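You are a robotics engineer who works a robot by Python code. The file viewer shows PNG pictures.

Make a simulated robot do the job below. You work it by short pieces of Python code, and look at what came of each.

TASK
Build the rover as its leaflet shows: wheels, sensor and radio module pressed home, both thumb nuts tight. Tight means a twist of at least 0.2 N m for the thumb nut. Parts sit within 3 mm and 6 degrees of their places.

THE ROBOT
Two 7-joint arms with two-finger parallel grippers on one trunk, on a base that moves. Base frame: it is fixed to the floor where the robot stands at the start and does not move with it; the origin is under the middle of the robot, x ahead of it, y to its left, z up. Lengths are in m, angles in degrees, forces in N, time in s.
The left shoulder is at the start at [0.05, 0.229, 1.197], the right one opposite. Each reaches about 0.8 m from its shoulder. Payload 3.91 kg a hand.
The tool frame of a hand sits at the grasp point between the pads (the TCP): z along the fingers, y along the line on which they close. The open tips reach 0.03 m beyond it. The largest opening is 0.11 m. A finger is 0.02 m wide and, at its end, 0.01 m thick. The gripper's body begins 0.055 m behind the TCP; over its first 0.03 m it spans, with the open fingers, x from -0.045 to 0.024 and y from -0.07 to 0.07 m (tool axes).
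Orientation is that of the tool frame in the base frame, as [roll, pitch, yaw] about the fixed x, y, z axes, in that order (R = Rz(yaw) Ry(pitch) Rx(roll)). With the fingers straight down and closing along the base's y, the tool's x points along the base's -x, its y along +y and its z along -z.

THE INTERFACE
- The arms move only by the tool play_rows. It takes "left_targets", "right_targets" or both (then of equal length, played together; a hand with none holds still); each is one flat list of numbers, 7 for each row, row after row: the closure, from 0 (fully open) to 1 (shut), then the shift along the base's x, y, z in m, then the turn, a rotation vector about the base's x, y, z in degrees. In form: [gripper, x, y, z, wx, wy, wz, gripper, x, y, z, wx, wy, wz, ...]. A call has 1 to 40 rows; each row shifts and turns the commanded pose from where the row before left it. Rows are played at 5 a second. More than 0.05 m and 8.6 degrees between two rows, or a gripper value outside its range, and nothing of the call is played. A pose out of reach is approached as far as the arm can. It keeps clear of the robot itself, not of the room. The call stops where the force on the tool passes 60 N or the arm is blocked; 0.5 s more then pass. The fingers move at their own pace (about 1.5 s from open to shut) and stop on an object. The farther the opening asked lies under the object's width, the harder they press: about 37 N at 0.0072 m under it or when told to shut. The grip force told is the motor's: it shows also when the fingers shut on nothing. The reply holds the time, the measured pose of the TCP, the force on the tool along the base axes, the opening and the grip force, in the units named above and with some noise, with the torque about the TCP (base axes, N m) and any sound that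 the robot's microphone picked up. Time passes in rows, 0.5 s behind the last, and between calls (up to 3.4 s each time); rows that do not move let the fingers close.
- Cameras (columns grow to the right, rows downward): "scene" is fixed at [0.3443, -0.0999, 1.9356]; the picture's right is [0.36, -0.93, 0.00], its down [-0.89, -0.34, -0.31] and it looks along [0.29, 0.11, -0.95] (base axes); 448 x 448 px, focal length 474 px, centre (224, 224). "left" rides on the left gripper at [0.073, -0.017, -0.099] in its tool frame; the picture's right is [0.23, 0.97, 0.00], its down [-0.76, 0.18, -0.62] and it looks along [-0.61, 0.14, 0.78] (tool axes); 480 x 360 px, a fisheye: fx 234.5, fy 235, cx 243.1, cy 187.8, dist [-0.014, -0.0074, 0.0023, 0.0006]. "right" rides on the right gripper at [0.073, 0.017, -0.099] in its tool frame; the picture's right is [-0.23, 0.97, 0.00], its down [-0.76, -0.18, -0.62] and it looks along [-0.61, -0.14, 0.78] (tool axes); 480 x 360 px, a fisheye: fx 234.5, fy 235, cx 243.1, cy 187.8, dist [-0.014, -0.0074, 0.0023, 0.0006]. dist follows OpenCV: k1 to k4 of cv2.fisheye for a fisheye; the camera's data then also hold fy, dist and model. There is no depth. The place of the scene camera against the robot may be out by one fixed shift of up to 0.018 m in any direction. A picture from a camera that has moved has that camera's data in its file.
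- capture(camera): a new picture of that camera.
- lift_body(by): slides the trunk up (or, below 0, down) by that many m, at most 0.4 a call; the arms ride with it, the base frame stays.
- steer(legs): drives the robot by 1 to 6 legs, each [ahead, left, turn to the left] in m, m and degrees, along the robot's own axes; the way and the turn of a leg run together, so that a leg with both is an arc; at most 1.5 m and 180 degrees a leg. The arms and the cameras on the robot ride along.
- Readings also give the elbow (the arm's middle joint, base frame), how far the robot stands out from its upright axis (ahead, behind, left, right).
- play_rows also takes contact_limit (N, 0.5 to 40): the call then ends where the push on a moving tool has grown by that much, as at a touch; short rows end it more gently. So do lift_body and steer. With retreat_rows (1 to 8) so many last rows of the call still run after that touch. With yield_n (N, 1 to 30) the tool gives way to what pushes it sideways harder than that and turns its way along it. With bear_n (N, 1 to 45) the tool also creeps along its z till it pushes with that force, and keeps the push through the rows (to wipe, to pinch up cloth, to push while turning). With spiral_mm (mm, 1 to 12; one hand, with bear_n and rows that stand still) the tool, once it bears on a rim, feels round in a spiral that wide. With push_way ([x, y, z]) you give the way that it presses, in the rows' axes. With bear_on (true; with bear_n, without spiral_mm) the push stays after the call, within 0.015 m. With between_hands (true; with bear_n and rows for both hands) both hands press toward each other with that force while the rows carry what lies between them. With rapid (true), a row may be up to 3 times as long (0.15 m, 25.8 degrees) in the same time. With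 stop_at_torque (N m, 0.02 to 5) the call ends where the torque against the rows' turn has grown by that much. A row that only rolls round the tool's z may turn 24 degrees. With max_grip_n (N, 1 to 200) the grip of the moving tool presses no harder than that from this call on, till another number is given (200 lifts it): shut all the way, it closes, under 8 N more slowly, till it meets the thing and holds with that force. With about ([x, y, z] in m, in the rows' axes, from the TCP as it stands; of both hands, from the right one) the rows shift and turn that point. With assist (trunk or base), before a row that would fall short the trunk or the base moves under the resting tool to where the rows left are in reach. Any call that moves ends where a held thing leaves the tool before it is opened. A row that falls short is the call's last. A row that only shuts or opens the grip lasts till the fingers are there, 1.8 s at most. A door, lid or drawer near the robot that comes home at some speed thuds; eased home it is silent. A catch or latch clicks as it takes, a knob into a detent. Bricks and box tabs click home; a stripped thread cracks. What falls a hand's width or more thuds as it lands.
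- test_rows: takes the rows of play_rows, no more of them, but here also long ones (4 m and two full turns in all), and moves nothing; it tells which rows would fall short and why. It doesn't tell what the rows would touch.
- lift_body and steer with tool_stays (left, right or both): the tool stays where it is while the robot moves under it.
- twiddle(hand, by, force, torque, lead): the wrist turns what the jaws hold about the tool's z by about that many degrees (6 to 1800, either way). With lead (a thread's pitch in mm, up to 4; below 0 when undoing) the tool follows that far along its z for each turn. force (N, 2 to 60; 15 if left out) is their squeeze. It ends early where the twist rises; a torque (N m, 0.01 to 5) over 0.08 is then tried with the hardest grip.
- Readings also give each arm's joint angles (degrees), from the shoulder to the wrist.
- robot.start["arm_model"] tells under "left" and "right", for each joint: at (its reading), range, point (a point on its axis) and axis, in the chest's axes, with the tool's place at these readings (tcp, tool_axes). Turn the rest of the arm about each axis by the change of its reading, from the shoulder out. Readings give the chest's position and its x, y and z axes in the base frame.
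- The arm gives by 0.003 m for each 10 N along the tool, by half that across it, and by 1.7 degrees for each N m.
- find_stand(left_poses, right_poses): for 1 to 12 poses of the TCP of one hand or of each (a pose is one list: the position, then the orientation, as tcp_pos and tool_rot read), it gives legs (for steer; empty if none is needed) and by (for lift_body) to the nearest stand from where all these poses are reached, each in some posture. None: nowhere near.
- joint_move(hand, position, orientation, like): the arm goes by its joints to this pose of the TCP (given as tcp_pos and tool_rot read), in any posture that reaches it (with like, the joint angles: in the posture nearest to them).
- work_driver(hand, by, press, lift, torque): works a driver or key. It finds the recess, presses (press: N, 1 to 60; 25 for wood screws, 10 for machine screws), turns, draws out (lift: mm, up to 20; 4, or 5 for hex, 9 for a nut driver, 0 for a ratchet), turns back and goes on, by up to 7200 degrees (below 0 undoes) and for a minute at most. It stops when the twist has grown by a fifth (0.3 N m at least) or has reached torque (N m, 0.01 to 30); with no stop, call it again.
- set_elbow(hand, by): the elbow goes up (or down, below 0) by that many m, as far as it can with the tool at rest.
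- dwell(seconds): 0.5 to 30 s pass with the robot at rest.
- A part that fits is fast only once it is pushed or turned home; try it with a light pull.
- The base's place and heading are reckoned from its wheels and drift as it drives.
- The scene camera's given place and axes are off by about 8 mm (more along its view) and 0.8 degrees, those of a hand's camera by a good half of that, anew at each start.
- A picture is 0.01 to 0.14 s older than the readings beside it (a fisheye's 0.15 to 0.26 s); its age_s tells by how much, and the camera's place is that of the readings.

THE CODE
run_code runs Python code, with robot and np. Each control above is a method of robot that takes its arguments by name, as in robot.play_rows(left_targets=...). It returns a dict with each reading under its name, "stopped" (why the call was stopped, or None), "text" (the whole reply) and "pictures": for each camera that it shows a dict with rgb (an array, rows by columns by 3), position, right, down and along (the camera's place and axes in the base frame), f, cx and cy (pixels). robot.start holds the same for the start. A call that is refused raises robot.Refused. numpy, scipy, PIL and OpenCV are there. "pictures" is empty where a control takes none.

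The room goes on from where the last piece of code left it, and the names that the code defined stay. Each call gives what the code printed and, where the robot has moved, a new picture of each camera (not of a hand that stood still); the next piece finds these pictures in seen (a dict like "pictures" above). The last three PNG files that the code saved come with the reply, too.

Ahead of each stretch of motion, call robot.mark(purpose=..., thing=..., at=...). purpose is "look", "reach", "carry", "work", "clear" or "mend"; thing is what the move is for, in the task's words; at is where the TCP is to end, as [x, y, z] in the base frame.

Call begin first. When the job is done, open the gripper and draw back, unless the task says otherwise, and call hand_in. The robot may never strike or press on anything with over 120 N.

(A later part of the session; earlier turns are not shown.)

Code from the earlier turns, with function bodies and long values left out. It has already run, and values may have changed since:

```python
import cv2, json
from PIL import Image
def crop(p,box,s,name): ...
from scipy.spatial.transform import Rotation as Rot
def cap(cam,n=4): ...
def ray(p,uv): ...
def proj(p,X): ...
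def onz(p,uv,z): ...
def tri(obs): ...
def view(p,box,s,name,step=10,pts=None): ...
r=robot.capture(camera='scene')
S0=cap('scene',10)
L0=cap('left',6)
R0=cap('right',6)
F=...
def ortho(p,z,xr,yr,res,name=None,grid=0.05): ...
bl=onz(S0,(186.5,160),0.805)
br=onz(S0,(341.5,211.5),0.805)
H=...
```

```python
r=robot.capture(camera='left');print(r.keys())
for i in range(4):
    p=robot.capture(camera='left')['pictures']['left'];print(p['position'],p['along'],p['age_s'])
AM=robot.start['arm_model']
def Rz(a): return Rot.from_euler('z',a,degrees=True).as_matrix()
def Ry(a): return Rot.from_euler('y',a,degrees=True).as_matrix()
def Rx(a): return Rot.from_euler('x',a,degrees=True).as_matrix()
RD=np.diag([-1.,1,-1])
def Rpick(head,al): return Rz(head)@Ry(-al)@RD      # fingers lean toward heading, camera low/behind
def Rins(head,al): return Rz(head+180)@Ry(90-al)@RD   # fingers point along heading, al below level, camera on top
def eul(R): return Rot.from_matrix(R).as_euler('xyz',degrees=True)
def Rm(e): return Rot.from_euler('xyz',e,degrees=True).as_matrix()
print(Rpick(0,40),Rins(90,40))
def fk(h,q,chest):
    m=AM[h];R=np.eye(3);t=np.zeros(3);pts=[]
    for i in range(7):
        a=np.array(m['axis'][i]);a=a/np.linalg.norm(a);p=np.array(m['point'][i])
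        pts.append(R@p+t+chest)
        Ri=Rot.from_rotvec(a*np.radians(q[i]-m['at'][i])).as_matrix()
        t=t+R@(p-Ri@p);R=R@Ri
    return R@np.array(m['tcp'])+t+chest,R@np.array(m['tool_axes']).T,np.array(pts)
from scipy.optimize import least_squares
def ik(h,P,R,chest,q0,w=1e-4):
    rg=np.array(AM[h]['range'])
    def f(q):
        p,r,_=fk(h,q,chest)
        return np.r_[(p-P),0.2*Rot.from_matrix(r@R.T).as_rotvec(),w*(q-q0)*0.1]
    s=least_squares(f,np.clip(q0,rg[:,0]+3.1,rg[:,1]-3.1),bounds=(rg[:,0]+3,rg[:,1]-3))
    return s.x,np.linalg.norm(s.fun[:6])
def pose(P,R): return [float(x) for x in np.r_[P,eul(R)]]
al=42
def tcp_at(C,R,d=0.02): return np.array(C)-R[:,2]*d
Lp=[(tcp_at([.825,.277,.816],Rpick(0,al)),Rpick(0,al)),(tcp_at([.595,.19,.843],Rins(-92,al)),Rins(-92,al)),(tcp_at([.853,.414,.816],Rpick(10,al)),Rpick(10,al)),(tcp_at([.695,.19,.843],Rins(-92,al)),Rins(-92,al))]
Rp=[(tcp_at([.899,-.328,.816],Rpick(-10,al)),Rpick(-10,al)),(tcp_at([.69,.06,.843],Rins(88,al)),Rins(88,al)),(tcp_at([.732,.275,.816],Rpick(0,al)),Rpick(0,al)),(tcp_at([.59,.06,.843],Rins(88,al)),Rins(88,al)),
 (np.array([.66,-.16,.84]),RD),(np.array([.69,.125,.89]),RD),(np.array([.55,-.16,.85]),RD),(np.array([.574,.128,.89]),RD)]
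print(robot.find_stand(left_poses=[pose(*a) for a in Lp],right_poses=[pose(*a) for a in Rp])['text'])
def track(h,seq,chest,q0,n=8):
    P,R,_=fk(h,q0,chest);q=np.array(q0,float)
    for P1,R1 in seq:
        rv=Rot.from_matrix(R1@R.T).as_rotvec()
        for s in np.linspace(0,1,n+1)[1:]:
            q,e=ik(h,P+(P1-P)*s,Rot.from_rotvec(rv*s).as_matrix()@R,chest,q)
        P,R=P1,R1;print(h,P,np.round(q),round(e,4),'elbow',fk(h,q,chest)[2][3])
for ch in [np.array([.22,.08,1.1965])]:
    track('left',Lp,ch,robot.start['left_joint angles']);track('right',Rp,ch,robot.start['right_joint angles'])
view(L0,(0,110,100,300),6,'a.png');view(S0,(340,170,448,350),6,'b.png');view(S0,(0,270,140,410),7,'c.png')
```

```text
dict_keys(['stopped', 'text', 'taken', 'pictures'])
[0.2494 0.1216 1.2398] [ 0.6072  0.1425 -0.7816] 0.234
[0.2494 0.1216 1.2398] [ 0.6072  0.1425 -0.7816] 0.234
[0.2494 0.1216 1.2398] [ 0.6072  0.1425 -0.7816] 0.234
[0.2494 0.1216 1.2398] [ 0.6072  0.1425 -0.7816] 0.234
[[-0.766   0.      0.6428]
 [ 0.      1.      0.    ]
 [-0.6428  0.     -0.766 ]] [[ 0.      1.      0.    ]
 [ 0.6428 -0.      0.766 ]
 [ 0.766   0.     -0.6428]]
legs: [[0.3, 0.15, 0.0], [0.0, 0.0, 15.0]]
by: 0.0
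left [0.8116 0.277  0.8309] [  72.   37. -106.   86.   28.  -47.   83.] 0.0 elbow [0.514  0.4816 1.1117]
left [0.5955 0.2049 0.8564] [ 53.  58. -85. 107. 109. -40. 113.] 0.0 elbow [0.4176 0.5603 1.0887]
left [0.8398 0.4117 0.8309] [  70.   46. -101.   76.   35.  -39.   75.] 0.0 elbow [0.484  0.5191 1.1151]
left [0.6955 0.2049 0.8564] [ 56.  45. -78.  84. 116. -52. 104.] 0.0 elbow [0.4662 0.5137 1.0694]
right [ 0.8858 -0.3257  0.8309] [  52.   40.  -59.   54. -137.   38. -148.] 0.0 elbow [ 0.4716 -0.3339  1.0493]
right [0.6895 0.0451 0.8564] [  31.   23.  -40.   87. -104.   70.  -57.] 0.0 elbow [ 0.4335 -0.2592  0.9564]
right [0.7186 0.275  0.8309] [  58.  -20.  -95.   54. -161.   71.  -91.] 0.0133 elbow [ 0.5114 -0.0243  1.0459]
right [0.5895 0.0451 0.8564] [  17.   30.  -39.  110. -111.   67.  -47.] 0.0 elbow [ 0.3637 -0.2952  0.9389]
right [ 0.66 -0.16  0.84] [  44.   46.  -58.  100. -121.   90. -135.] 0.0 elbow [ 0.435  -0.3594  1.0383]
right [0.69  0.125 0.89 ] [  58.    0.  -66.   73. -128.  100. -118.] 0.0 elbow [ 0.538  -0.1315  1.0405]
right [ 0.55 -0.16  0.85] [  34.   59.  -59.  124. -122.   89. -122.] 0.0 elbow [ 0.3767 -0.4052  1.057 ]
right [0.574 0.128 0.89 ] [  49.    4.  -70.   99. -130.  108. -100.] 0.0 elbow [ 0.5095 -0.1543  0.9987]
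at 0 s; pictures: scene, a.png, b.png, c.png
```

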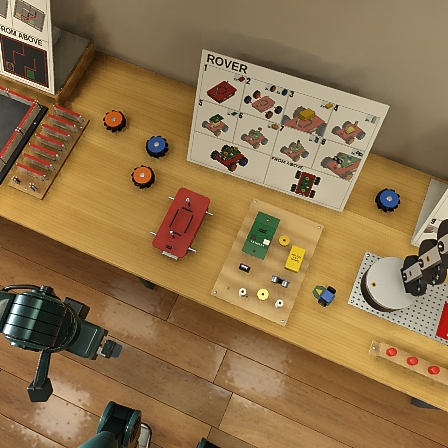

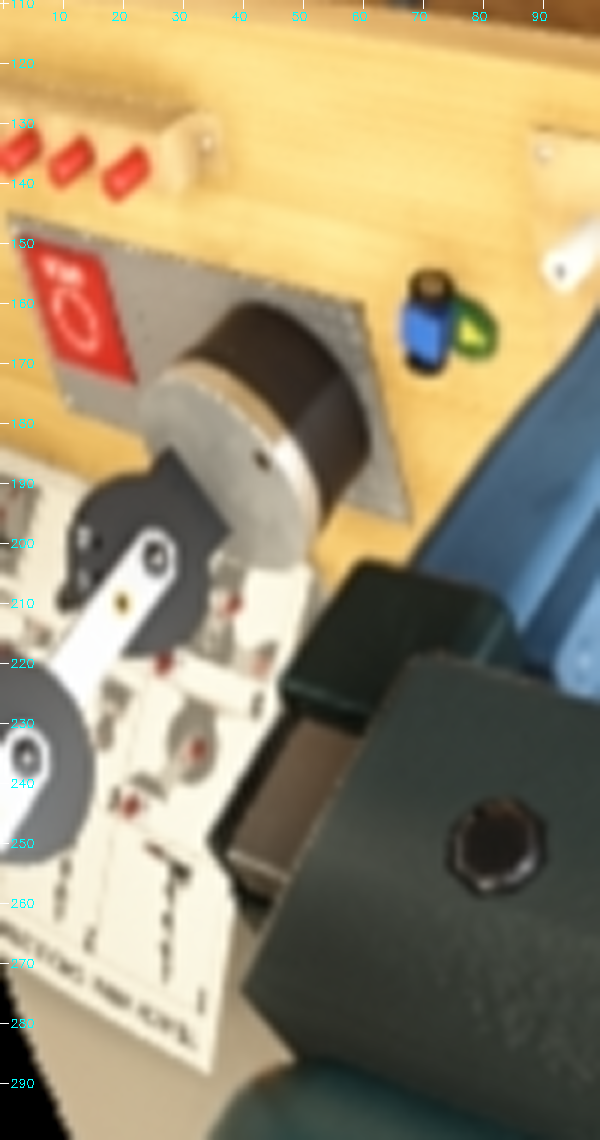

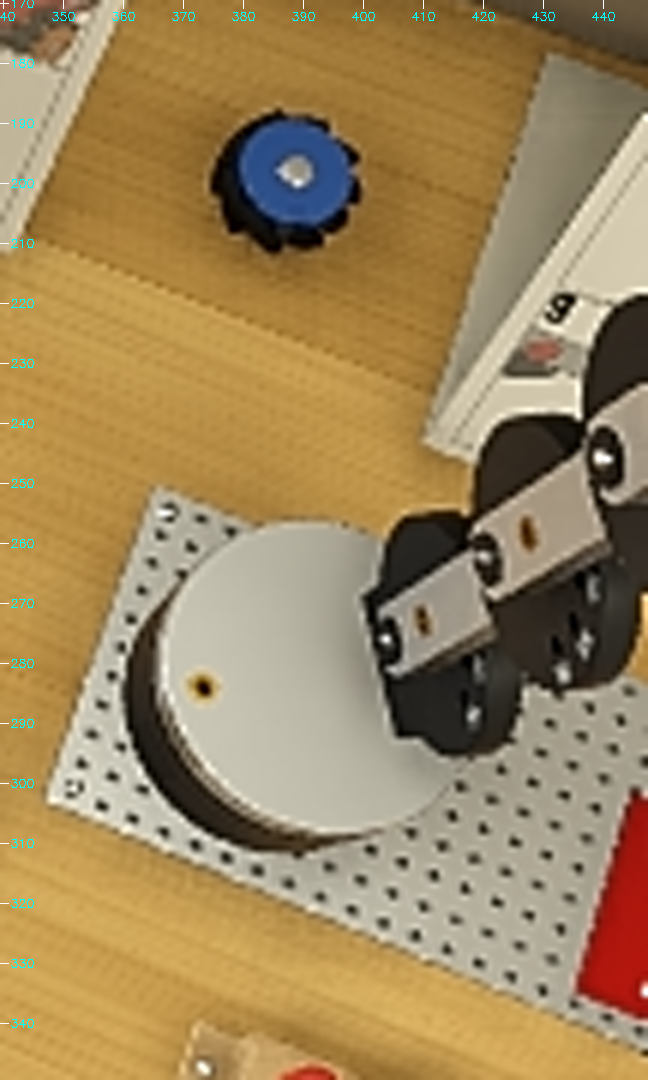

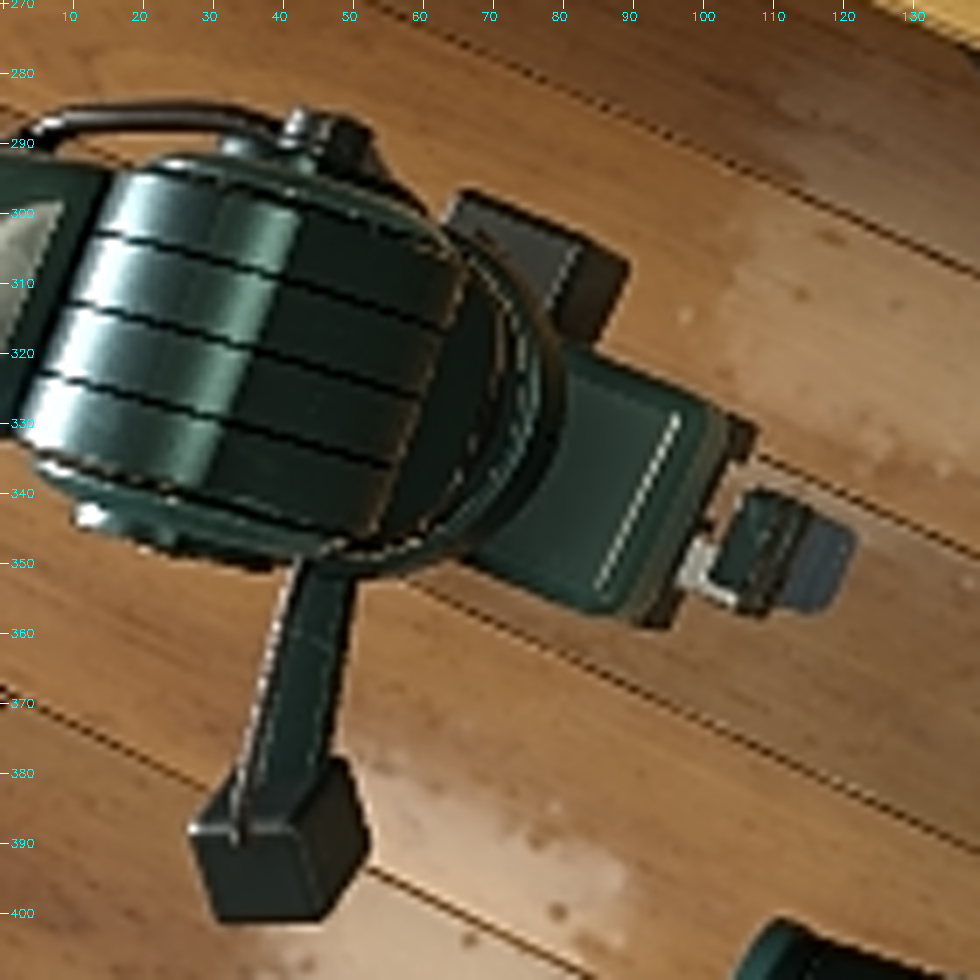

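```python
for k,(a,b) in {'dot':((373.5,284),(43.3,185.8)),'s1':((404,275.5),(25.5,202)),'s2':((420.5,262.5),(4,235.5)),'leaf2 bl':((410,243),(50,203.5)),'toy':((326.5,295.5),(70.5,165))}.items(): print(k,*tri([(S0,a),(L0,b)]))
for z in (1.05,1.1,1.15): print(onz(S0,(440,245.5),z))
print(onz(S0,(391,282),0.865),onz(S0,(366,282),0.865))
Rp[0]=(tcp_at([.899,-.328,.816],Rpick(-15,al)),Rpick(-15,al))
Rp[2]=(tcp_at([.732,.275,.816],Rpick(8,al)),Rpick(8,al))
for ch in [np.array([.27,.13,1.1965]),np.array([.26,.16,1.1965])]:
    print(ch);track('left',Lp,ch,robot.start['left_joint angles']);track('right',Rp,ch,robot.start['right_joint angles'])
view(S0,(60,380,240,448),6,'a.png');view(R0,(260,0,440,50),6,'b.png');view(L0,(200,0,320,40),6,'c.png')
```

```text
dot [ 0.6568 -0.3432  0.8714] [array([0.5, 1.4]), array([0.7, 0.9])]
s1 [ 0.681  -0.3876  0.9273] [array([0.8, 2.1]), array([0.9, 1.3])]
s2 [ 0.6748 -0.3746  1.0537] [array([0.8, 2. ]), array([1. , 1.2])]
leaf2 bl [ 0.8027 -0.4152  0.8121] [array([1.2, 2.7]), array([1.2, 1.6])]
toy [ 0.6064 -0.2581  0.8201] [array([0.3, 0.8]), array([0.4, 0.6])]
[ 0.7262 -0.4004  1.05  ]
[ 0.7047 -0.3835  1.1   ]
[ 0.6831 -0.3665  1.15  ]
[ 0.6804 -0.3787  0.865 ] [ 0.6597 -0.3254  0.865 ]
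[0.27   0.13   1.1965]
left [0.8116 0.277  0.8309] [  73.   35. -109.   97.   22.  -57.   94.] 0.0 elbow [0.5721 0.5191 1.1106]
left [0.5955 0.2049 0.8564] [ 51.  55. -87. 117.  90. -35. 133.] 0.0 elbow [0.4705 0.6016 1.0739]
left [0.8398 0.4117 0.8309] [  71.   48. -104.   91.   25.  -49.   88.] 0.0 elbow [0.5284 0.5755 1.1175]
left [0.6955 0.2049 0.8564] [ 54.  45. -81.  96. 105. -44. 118.] 0.0 elbow [0.5102 0.565  1.0626]
right [ 0.8861 -0.3245  0.8309] [  46.   51.  -59.   66. -140.   39. -138.] 0.0 elbow [ 0.4775 -0.3282  1.0581]
right [0.6895 0.0451 0.8564] [ 27.  38. -44. 100. -97.  63. -56.] 0.0 elbow [ 0.446  -0.2789  0.9768]
right [0.7187 0.2731 0.8309] [  60.   -8. -101.   78. -161.   77.  -87.] 0.0 elbow [ 0.5822 -0.0369  1.042 ]
right [0.5895 0.0451 0.8564] [  19.   52.  -52.  120. -102.   50.  -46.] 0.0 elbow [ 0.3998 -0.3321  1.0073]
right [ 0.66 -0.16  0.84] [  43.   60.  -64.  110. -116.   82. -134.] 0.0 elbow [ 0.4407 -0.3599  1.0788]
right [0.69  0.125 0.89 ] [  56.   13.  -70.   93. -123.  101. -109.] 0.0 elbow [ 0.579  -0.1505  1.033 ]
right [ 0.55 -0.16  0.85] [  35.   76.  -68.  132. -121.   76. -122.] 0.0 elbow [ 0.3813 -0.3946  1.1233]
right [0.574 0.128 0.89 ] [  49.   15.  -75.  115. -126.  108.  -91.] 0.0 elbow [ 0.5527 -0.1612  1.0004]
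[0.26   0.16   1.1965]
left [0.8116 0.277  0.8309] [  73.   29. -110.   93.   24.  -58.   95.] 0.0 elbow [0.5772 0.5218 1.1099]
left [0.5955 0.2049 0.8564] [ 49.  49. -85. 115.  85. -37. 138.] 0.0 elbow [0.4768 0.6103 1.056 ]
left [0.8398 0.4117 0.8309] [  72.   43. -105.   89.   26.  -51.   90.] 0.0 elbow [0.5368 0.5853 1.1153]
left [0.6955 0.2049 0.8564] [ 54.  40. -79.  94. 102. -45. 122.] 0.0 elbow [0.5141 0.5723 1.0506]
right [ 0.8861 -0.3245  0.8309] [  48.   50.  -59.   58. -133.   36. -147.] 0.0 elbow [ 0.4759 -0.2937  1.0606]
right [0.6895 0.0451 0.8564] [ 28.  42. -45.  98. -91.  63. -61.] 0.0 elbow [ 0.4367 -0.266   0.9924]
right [0.7187 0.2731 0.8309] [  61.   -2. -101.   82. -161.   76.  -87.] 0.0 elbow [ 0.5789 -0.0361  1.0445]
right [0.5895 0.0451 0.8564] [ 23.  57. -55. 118. -93.  47. -52.] 0.0 elbow [ 0.3922 -0.3213  1.0351]
right [ 0.66 -0.16  0.84] [  45.   63.  -65.  106. -113.   80. -139.] 0.0 elbow [ 0.4253 -0.3376  1.0914]
right [0.69  0.125 0.89 ] [  58.   18.  -71.   95. -120.   99. -111.] 0.0 elbow [ 0.5675 -0.1469  1.0412]
right [ 0.55 -0.16  0.85] [  38.   80.  -69.  129. -117.   72. -128.] 0.0 elbow [ 0.361  -0.3705  1.1419]
right [0.574 0.128 0.89 ] [  51.   21.  -75.  118. -123.  105.  -93.] 0.0 elbow [ 0.542  -0.1634  1.0128]
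at 0 s; pictures: a.png, b.png, c.png
```

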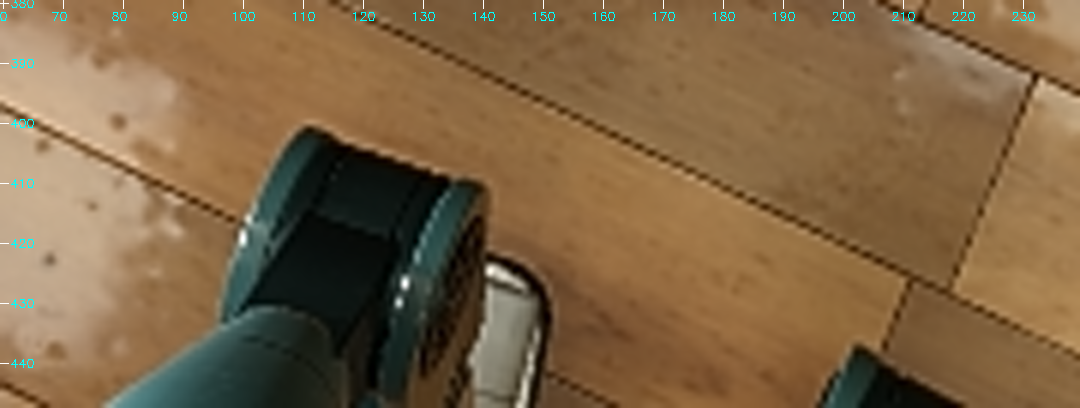

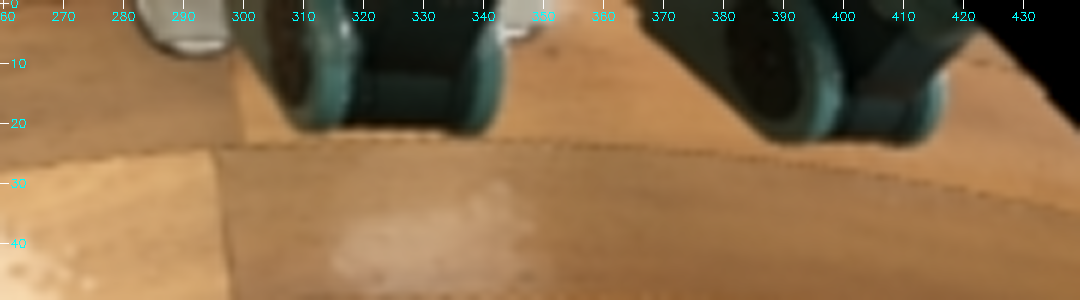

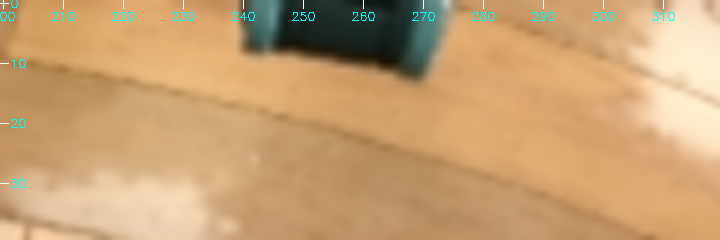

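```python
robot.mark(purpose='reach',thing='rover wheels',at=[0.513,-0.208,1.084])
r=robot.steer(legs=[[0.26,0.19,0]]);print(r['text']);last=r
S1=cap('scene',6);L1=cap('left',6);R1=cap('right',6)
view(L1,(0,0,480,300),3,'a.png',20);view(R1,(0,0,480,300),3,'b.png',20)
```

```text
time: 2.4
left_tcp_pos: [0.5737, 0.3228, 1.142]
left_tool_rot: [-180.0, 0.1, -179.8]
left_wrist_force: [0.2, -0.5, 0.7]
left_torque: [0.02, 0.0, 0.02]
left_opening: 0.11
left_grasp_force: 0.1
left_joint angles: [110.7, 44.2, -83.8, 124.7, 114.2, -98.0, 83.1]
left_elbow: [0.5214, 0.6151, 1.2843]
right_tcp_pos: [0.5066, -0.2145, 1.084]
right_tool_rot: [-180.0, 0.0, -179.8]
right_wrist_force: [-0.1, -0.4, -0.2]
right_torque: [0.0, 0.0, -0.01]
right_opening: 0.11
right_grasp_force: 0.2
right_joint angles: [56.8, 109.7, -45.3, 134.0, -73.3, 91.8, -151.2]
right_elbow: [0.2338, -0.3407, 1.2592]
trunk travel left (down, up): [-0.417, 0.086]
robot x, y, heading: [0.252, 0.1845, 0.4]
stands out: [0.368, 0.295, 0.492, 0.594]
chest position: [0.2516, 0.1836, 1.1972]
chest axes: [[1.0, 0.0034, 0.0007], [-0.0034, 1.0, 0.0005], [-0.0007, -0.0005, 1.0]]
at 2 s; pictures: scene, right, left, a.png, b.png
```

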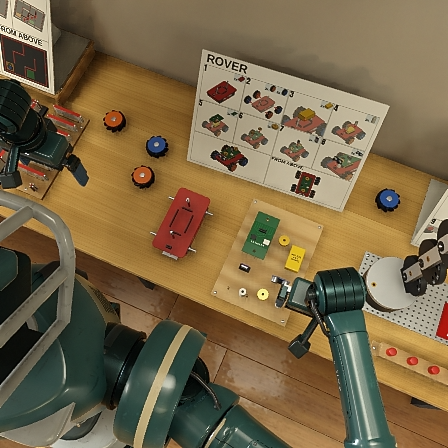

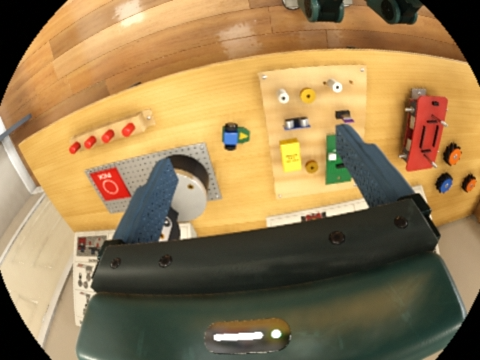

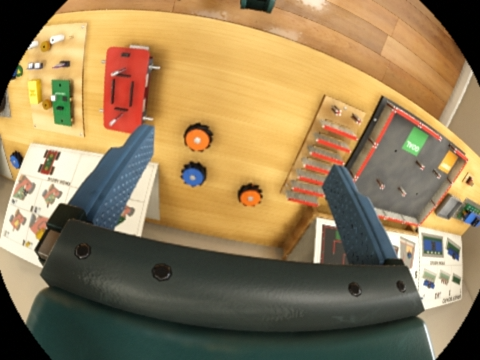

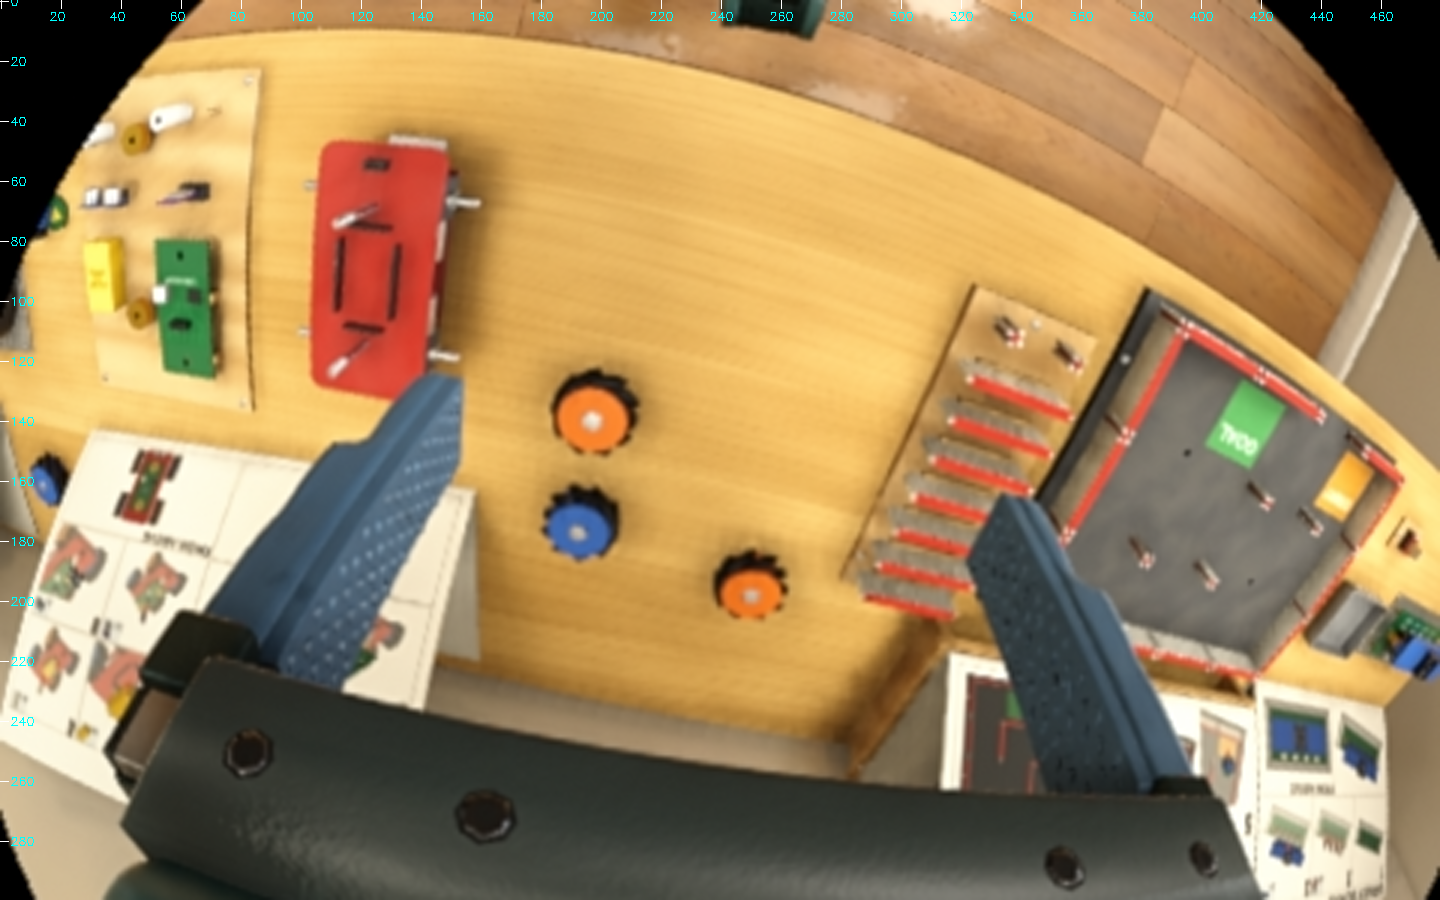

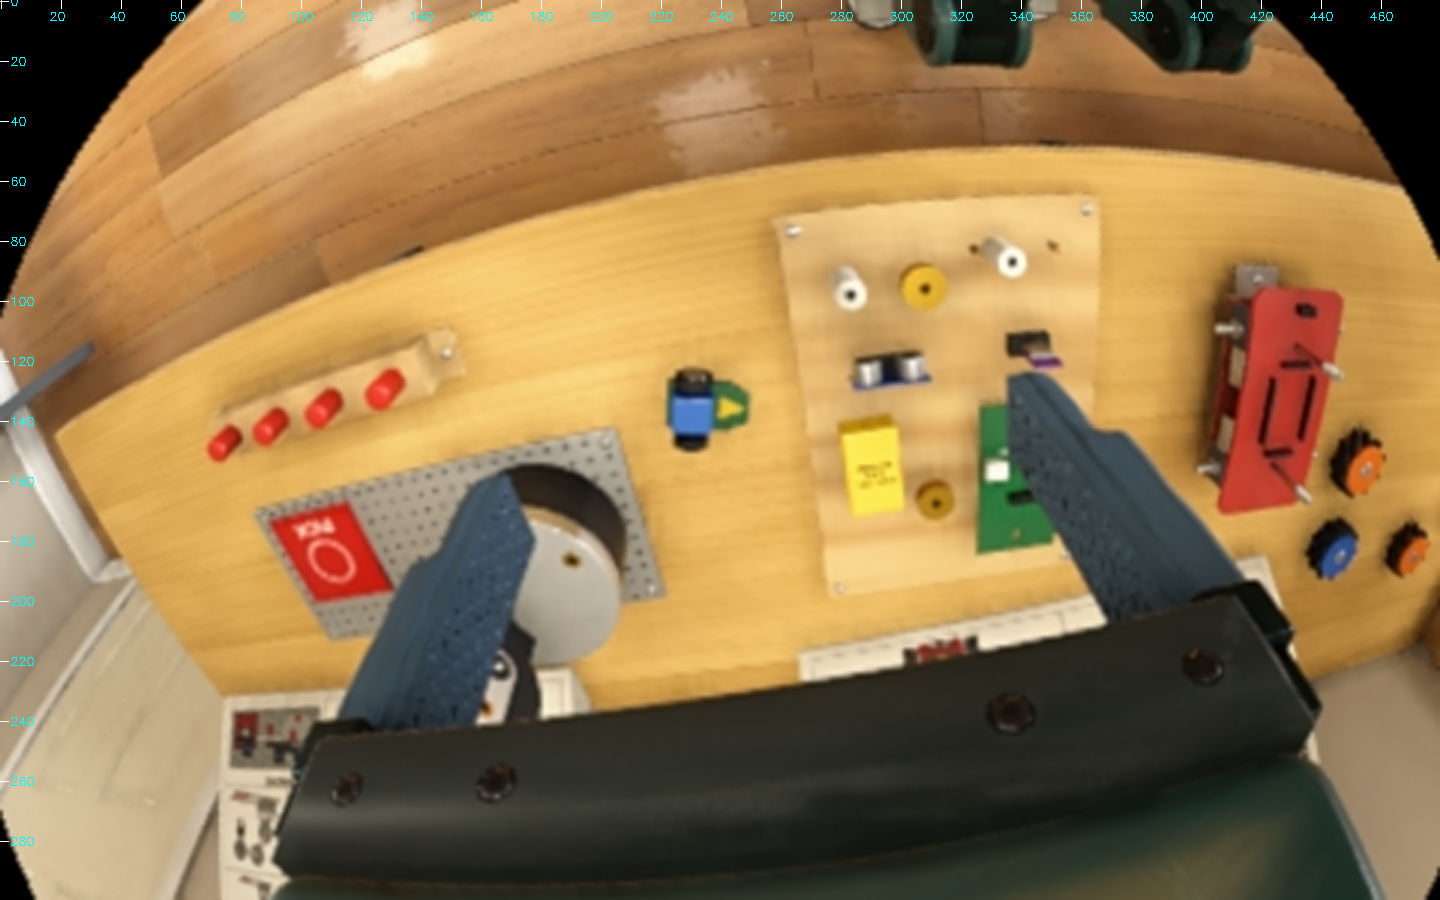

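```python
view(R1,(385,75,480,200),9,'a.png');view(R1,(255,55,375,205),8,'b.png');view(L1,(10,10,170,140),8,'c.png')
print(last['left_tcp_pos'],last['left_tool_rot'],last['left_joint angles'])
for h,p in (('left',L1),('right',R1)):
    P=np.array(last[h+'_tcp_pos']);R=Rm(last[h+'_tool_rot'])
    print(h,R.T@(p['position']-P),R.T@p['right'],R.T@p['down'],R.T@p['along'])
    print(seen[h]['position'],p['position'])
for h,p in (('left',L0),('right',R0)):
    P=np.array(robot.start[h+'_tcp_pos']);R=Rm(robot.start[h+'_tool_rot'])
    print(h,R.T@(p['position']-P),R.T@p['right'],R.T@p['down'],R.T@p['along'])
```

```text
[0.5737, 0.3228, 1.142] [-180.0, 0.1, -179.8] [110.7, 44.2, -83.8, 124.7, 114.2, -98.0, 83.1]
left [ 0.0734 -0.0169 -0.0986] [ 0.2282  0.9736 -0.001 ] [-0.7624  0.1781 -0.6221] [-0.6054  0.1427  0.783 ]
[0.5002 0.3056 1.2405] [0.5002 0.3056 1.2405]
right [ 0.0732  0.0179 -0.0985] [-0.2273  0.9738 -0.0004] [-0.7611 -0.1778 -0.6239] [-0.6076 -0.1415  0.7815]
[ 0.4333 -0.1969  1.1825] [ 0.4333 -0.1969  1.1825]
left [ 0.0742 -0.0184 -0.0974] [0.2287 0.9735 0.0001] [-0.7609  0.1788 -0.6237] [-0.6072  0.1425  0.7816]
right [ 0.0727  0.0164 -0.0998] [-0.228   0.9737 -0.001 ] [-0.7606 -0.1788 -0.6241] [-0.6079 -0.1415  0.7812]
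at 2 s; pictures: a.png, b.png, c.png
```

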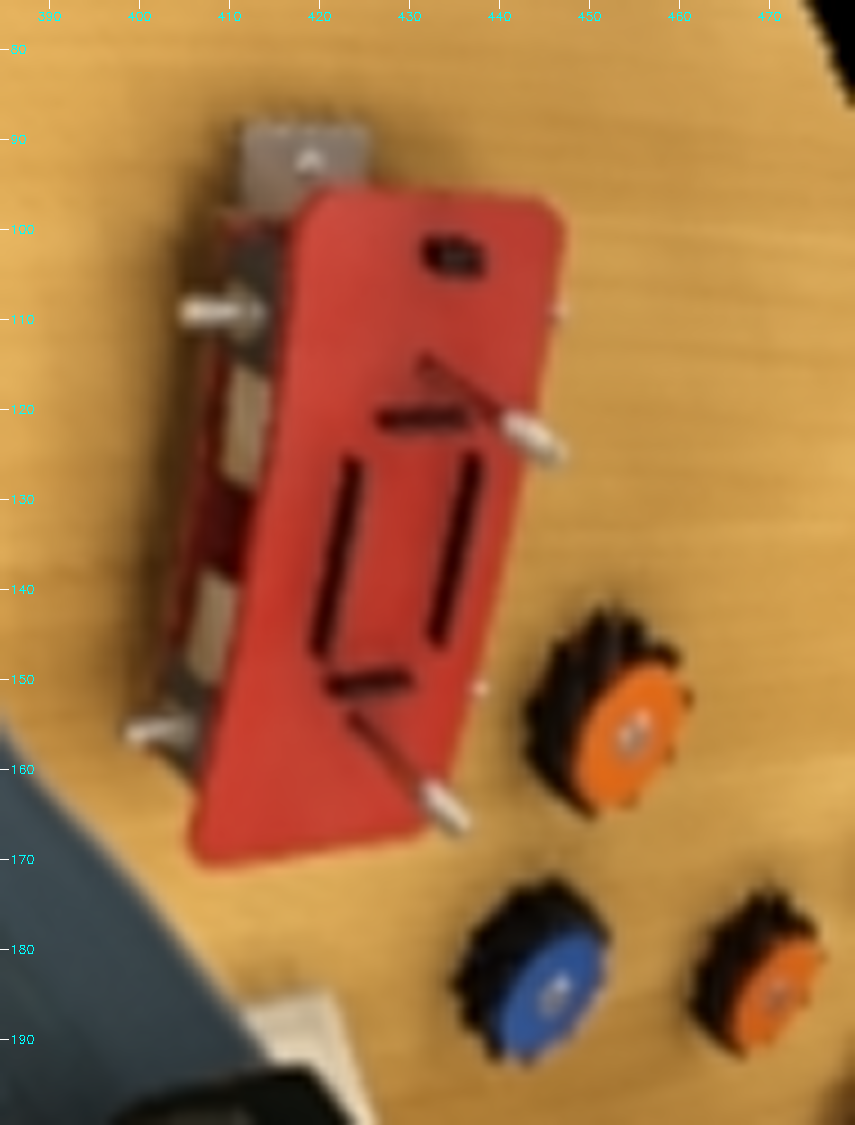

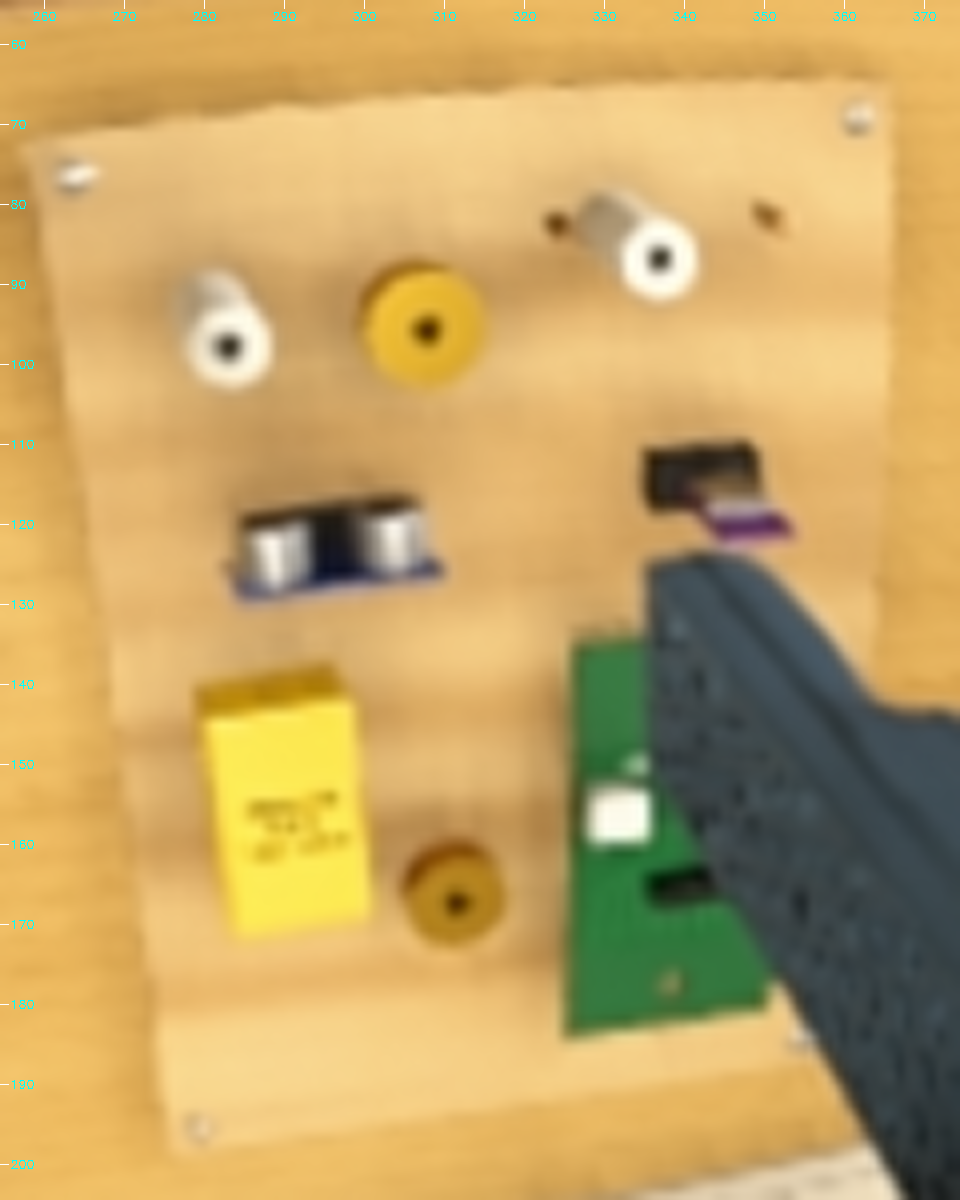

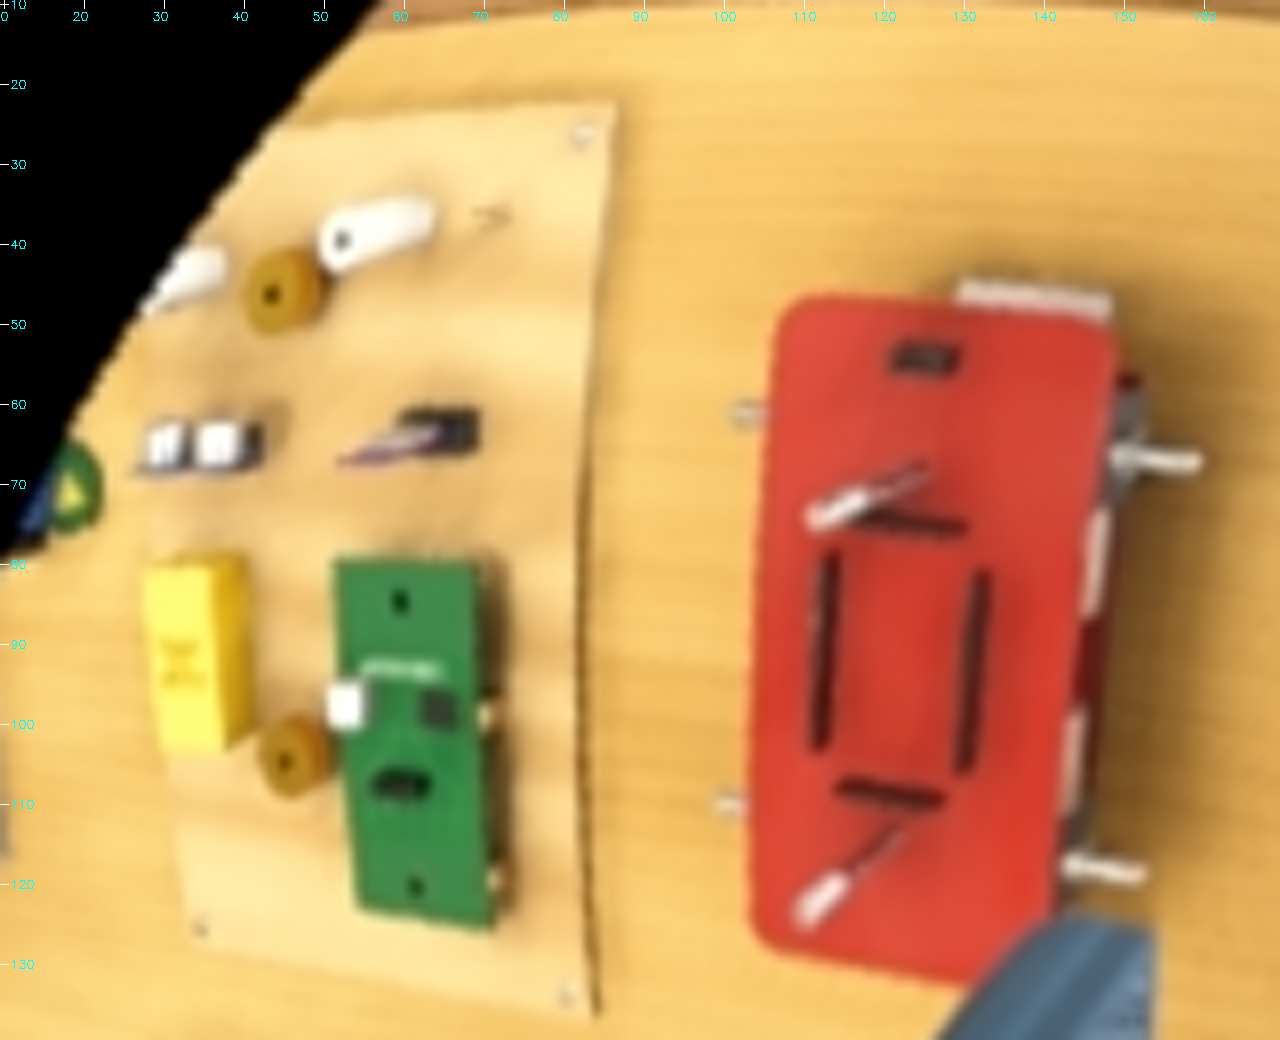

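```python
from scipy.spatial.transform import Slerp
from scipy.ndimage import gaussian_filter1d
def rd(r,h): return np.array(r[h+'_tcp_pos']),Rm(r[h+'_tool_rot'])
CMD={h:[*rd(last,h),0.0] for h in ('left','right')}
def G(w): return float(np.clip(1-w/0.11,0,1))
def path(h,wps,v=0.03,w=6.,n=None,blend=0.5):
    # wps: list of (P,R,grip); smooth, eased
    W=[tuple(CMD[h])]
    for a in wps:
        W.append((np.array(a[0],float) if a[0] is not None else W[-1][0],a[1] if a[1] is not None else W[-1][1],a[2] if len(a)>2 and a[2] is not None else W[-1][2]))
    d=[max(np.linalg.norm(b[0]-a[0])/v,np.degrees(Rot.from_matrix(b[1]@a[1].T).magnitude())/w,0.3) for a,b in zip(W,W[1:])]
    for i,a in enumerate(wps):
        if len(a)>3: d[i]=max(d[i],a[3])
    T=np.r_[0,np.cumsum(d)]
    if n is None: n=int(np.ceil(T[-1]*1.15+1))
    N=600;t=np.linspace(0,T[-1],N)
    P=np.stack([np.interp(t,T,[x[0][k] for x in W]) for k in range(3)],1)
    if len(wps)>1 and blend>0:
        ext=np.r_[2*P[0]-P[:0:-1],P,2*P[-1]-P[-2::-1]]
        P=gaussian_filter1d(ext,blend/T[-1]*N,axis=0)[N-1:2*N-1]
    sp=np.minimum(1,np.minimum(np.arange(n)+.7,n-np.arange(n)-.4)/2.2);s=np.r_[0,np.cumsum(sp)];s=np.clip(s/s[-1]*T[-1],0,T[-1])
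    Ps=np.stack([np.interp(s,t,P[:,k]) for k in range(3)],1);Ps[0]=W[0][0];Ps[-1]=W[-1][0]
    Rs=Slerp(T,Rot.from_matrix([x[1] for x in W]))(s).as_matrix()
    gs=np.interp(s,T,[x[2] for x in W])
    return Ps,Rs,gs
def rows(pl):
    Ps,Rs,gs=pl;o=[]
    for i in range(1,len(Ps)):
        o+=[gs[i],*(Ps[i]-Ps[i-1]),*np.degrees(Rot.from_matrix(Rs[i]@Rs[i-1].T).as_rotvec())]
    return [float(x) for x in o]
def plan(left=None,right=None,**k):
    D={h:w for h,w in (('left',left),('right',right)) if w}
    n=k.pop('n',None) or max(len(path(h,w,**k)[0])-1 for h,w in D.items())
    return {h:path(h,w,n=n,**k) for h,w in D.items()}
def brief(r,hs):
    print('t',r.get('time'),'stopped:',r['stopped'],'chest',r['chest position'])
    for h in hs: print(h,r[h+'_tcp_pos'],r[h+'_tool_rot'],'F',r[h+'_wrist_force'],'T',r[h+'_torque'],'open',r[h+'_opening'],r[h+'_grasp_force'],'q',r[h+'_joint angles'],'elb',r[h+'_elbow'])
    known=('time','left_','right_','trunk tr','robot x','stands','chest')
    for l in r['text'].split('\n'):
        if not l.startswith(known) or 'mean' in l: print('  >',l)
LOG=[]
def play(pl,resync=False,**k):
    global last
    r=robot.play_rows(**{h+'_targets':rows(p) for h,p in pl.items()},**k);last=r;LOG.append(r)
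    brief(r,pl.keys())
    for h,p in pl.items():
        P,R=rd(r,h)
        if r['stopped'] or resync: CMD[h]=[P,R,p[2][-1]]
        else:
            CMD[h]=[p[0][-1],p[1][-1],p[2][-1]]
            print('  err mm',np.round((P-CMD[h][0])*1e3,1),'deg',np.round(np.degrees(Rot.from_matrix(R@CMD[h][1].T).as_rotvec()),2))
    return r
def test(pl): print(robot.test_rows(**{h+'_targets':rows(p) for h,p in pl.items()})['text'])
def boxpts(x,y,z,st=0.008):
    g=[np.linspace(a,b,max(2,int(np.ceil(abs(b-a)/st))+1)) for a,b in (x,y,z)]
    return np.stack(np.meshgrid(*g),-1).reshape(-1,3)
def handpts(h,g):
    o=0.055*(1-g);s=-1 if h=='left' else 1;D={}
    D['finger']=np.vstack([boxpts((-.01,.01),(k*o,k*(o+.011)),(-.01,.03)) for k in(1,-1)]+[boxpts((-.011,.011),(k*o,k*(o+.016)),(-.055,-.01)) for k in(1,-1)])
    D['body']=boxpts((-.024,.024),(-.062,.062),(-.115,-.055));D['motor']=boxpts((-.045,-.024),(-.025,.025),(-.115,-.055))
    D['cam']=boxpts((.06,.098),(s*.017-.018,s*.017+.018),(-.125,-.09));D['wrist']=boxpts((-.04,.04),(-.04,.04),(-.23,-.115),.015)
    return D
def dbox(c,hs,R=np.eye(3)):
    c=np.array(c);hs=np.array(hs)
    def f(X):
        q=np.abs((X-c)@R)-hs
        return np.linalg.norm(np.maximum(q,0),axis=-1)+np.minimum(q.max(-1),0)
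    return f
ENV={'table':dbox([.77,0,.78],[.28,1.5,.02]),'leaflet':dbox([.902,-.017,.935],[.004,.212,.152],Rz(1.3)@Ry(30)),'leafback':dbox([1.0,-.017,.93],[.02,.212,.13]),
'modelbase':dbox([.68,-.38,.835],[.06,.06,.038]),'modelarm':dbox([.68,-.385,1.03],[.045,.04,.2]),'leaflet2':dbox([.89,-.62,.93],[.09,.205,.14]),
'chassis':dbox([.643,.125,.83],[.083,.043,.03],Rz(-2.5)),'studs':dbox([.643,.125,.88],[.047,.003,.022],Rz(-2.5)),'rack':dbox([.71,.55,.825],[.13,.06,.03]),
'board':dbox([.692,-.062,.815],[.057,.03,.016]),'radio':dbox([.597,-.052,.83],[.006,.012,.025]),'tray':dbox([.62,-.125,.82],[.09,.06,.022])}
def check(pl,lim=0.03,skip=()):
    ch=np.array(last['chest position'])
    for h,(Ps,Rs,gs) in pl.items():
        best={};q=np.array(last[h+'_joint angles'])
        for i,(P,R,g) in enumerate(zip(Ps,Rs,gs)):
            D={k:(v@R.T+P,0) for k,v in handpts(h,g).items()}
            q,e=ik(h,P,R,ch,q);J=fk(h,q,ch)[2];D['forearm']=(np.linspace(J[3],J[5],20),.045)
            for k,(X,rad) in D.items():
                for n,f in ENV.items():
                    if n in skip: continue
                    d=f(X).min()-rad
                    if d<best.get((k,n),(lim,))[0]: best[(k,n)]=(round(d,4),i)
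        print(h,len(Ps)-1,'rows; q',np.round(q),'e',round(e,4),'elbow',J[3],{f'{a}-{b}':(float(v[0]),v[1]) for (a,b),v in best.items()})
for k,o in {'o1':[(S0,(142,174.5)),(L1,(197,139.6)),(R1,(455,156))],'o2':[(S0,(113,118.3)),(L1,(250,198.2)),(R1,(470.8,185))],'b2':[(S0,(388.7,197.7)),(L1,(14,160.8))],'radio':[(R1,(349,120.7)),(L1,(54.5,66.8))],'leafletBR':[(R1,(266,216)),(L1,(31,142.5))]}.items(): print(k,*tri(o))
RL=Rpick(10,35);RR=Rpick(-25,35)
pl=plan(left=[(tcp_at([.853,.414,.816],RL,0.02)+[-.05,-.01,.085],RL,G(.09))],right=[([.77,-.14,.97],Rpick(-15,35),G(.09))])
check(pl,0.06);test(pl)
```

```text
o1 [0.7274 0.2684 0.8288] [array([1.5, 2.1]), array([1.3, 2.5]), array([ 0.7, -0.3])]
o2 [0.8519 0.4092 0.8259] [array([1.6, 0.9]), array([1.2, 1.4]), array([ 0.3, -0.5])]
b2 [ 0.8834 -0.3273  0.8371] [array([-0.3,  3.6]), array([0.4, 2.8])]
radio [ 0.5914 -0.0601  0.8529] [array([ 0. , -1.6]), array([-0.4,  1.2])]
leafletBR [ 0.8101 -0.2306  0.8145] [array([-0. ,  0.1]), array([ 0. , -0.1])]
left 14 rows; q [  84.   46. -105.  105.   44.  -65.   85.] e 0.0 elbow [0.5289 0.6224 1.168 ] {'finger-rack': (0.0448, 14)}
right 14 rows; q [  50.   60.  -55.  112. -138.   78. -119.] e 0.0 elbow [ 0.4375 -0.307   1.0994] {}
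every row is in reach
at 2 s; pictures: scene
```

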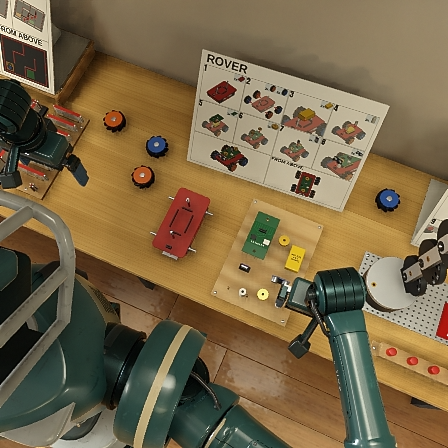

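```python
IM={}
def keep(name,h,n=6):
    p=cap(h,n);p['hand']=h
    if h!='scene':
        p['P'],p['R']=rd(last,h);p['open']=last[h+'_opening'];p['cmd']=(CMD[h][0].copy(),CMD[h][1].copy());p['q']=last[h+'_joint angles'];p['chest']=last['chest position']
    IM[name]=p;return p
for n,p,h,rr in (('L0',L0,'left',robot.start),('R0',R0,'right',robot.start),('L1',L1,'left',last),('R1',R1,'right',last)):
    p['hand']=h;p['P'],p['R']=rd(rr,h);p['open']=.11;IM[n]=p
S0['hand']='scene';IM['S0']=S0
tl=tcp_at([.846,.408,.816],RL,0.02)+[-.05,-.01,.085]
pl=plan(left=[(tl,RL,G(.09))],right=[([.76,-.13,.97],Rpick(-15,35),G(.09))])
robot.mark(purpose='reach',thing='wheels',at=tl.tolist())
play(pl)
L2=keep('L2','left');R2=keep('R2','right',10)
view(L2,(0,0,480,300),3,'a.png',20);view(R2,(0,0,480,300),3,'b.png',20)
```

```text
t 5.6 stopped: None chest [0.2521, 0.1845, 1.1976]
left [0.7875, 0.3989, 0.9181] [179.7, 34.8, -170.3] F [0.6, -0.5, 0.5] T [0.01, -0.01, -0.02] open 0.0921 0.1 q [84.2, 45.6, -105.6, 106.1, 43.4, -65.6, 85.8] elb [0.5302, 0.6206, 1.1695]
right [0.761, -0.1283, 0.9682] [-180.0, 34.7, 164.9] F [0.3, 0.2, -0.4] T [0.03, 0.0, -0.01] open 0.0898 0.1 q [48.3, 59.8, -53.0, 114.2, -138.8, 80.8, -117.5] elb [0.4382, -0.3038, 1.0942]
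  > left joints allow a turn about the tool's z of: [280.0, -160.0]
  > right joints allow a turn about the tool's z of: [320.0, -60.0]
  err mm [2.8 2.9 0.7] deg [ 0.21  0.24 -0.13]
  err mm [ 1.   1.7 -1.8] deg [ 0.08  0.29 -0.1 ]
at 6 s; pictures: scene, right, left, a.png, b.png
```

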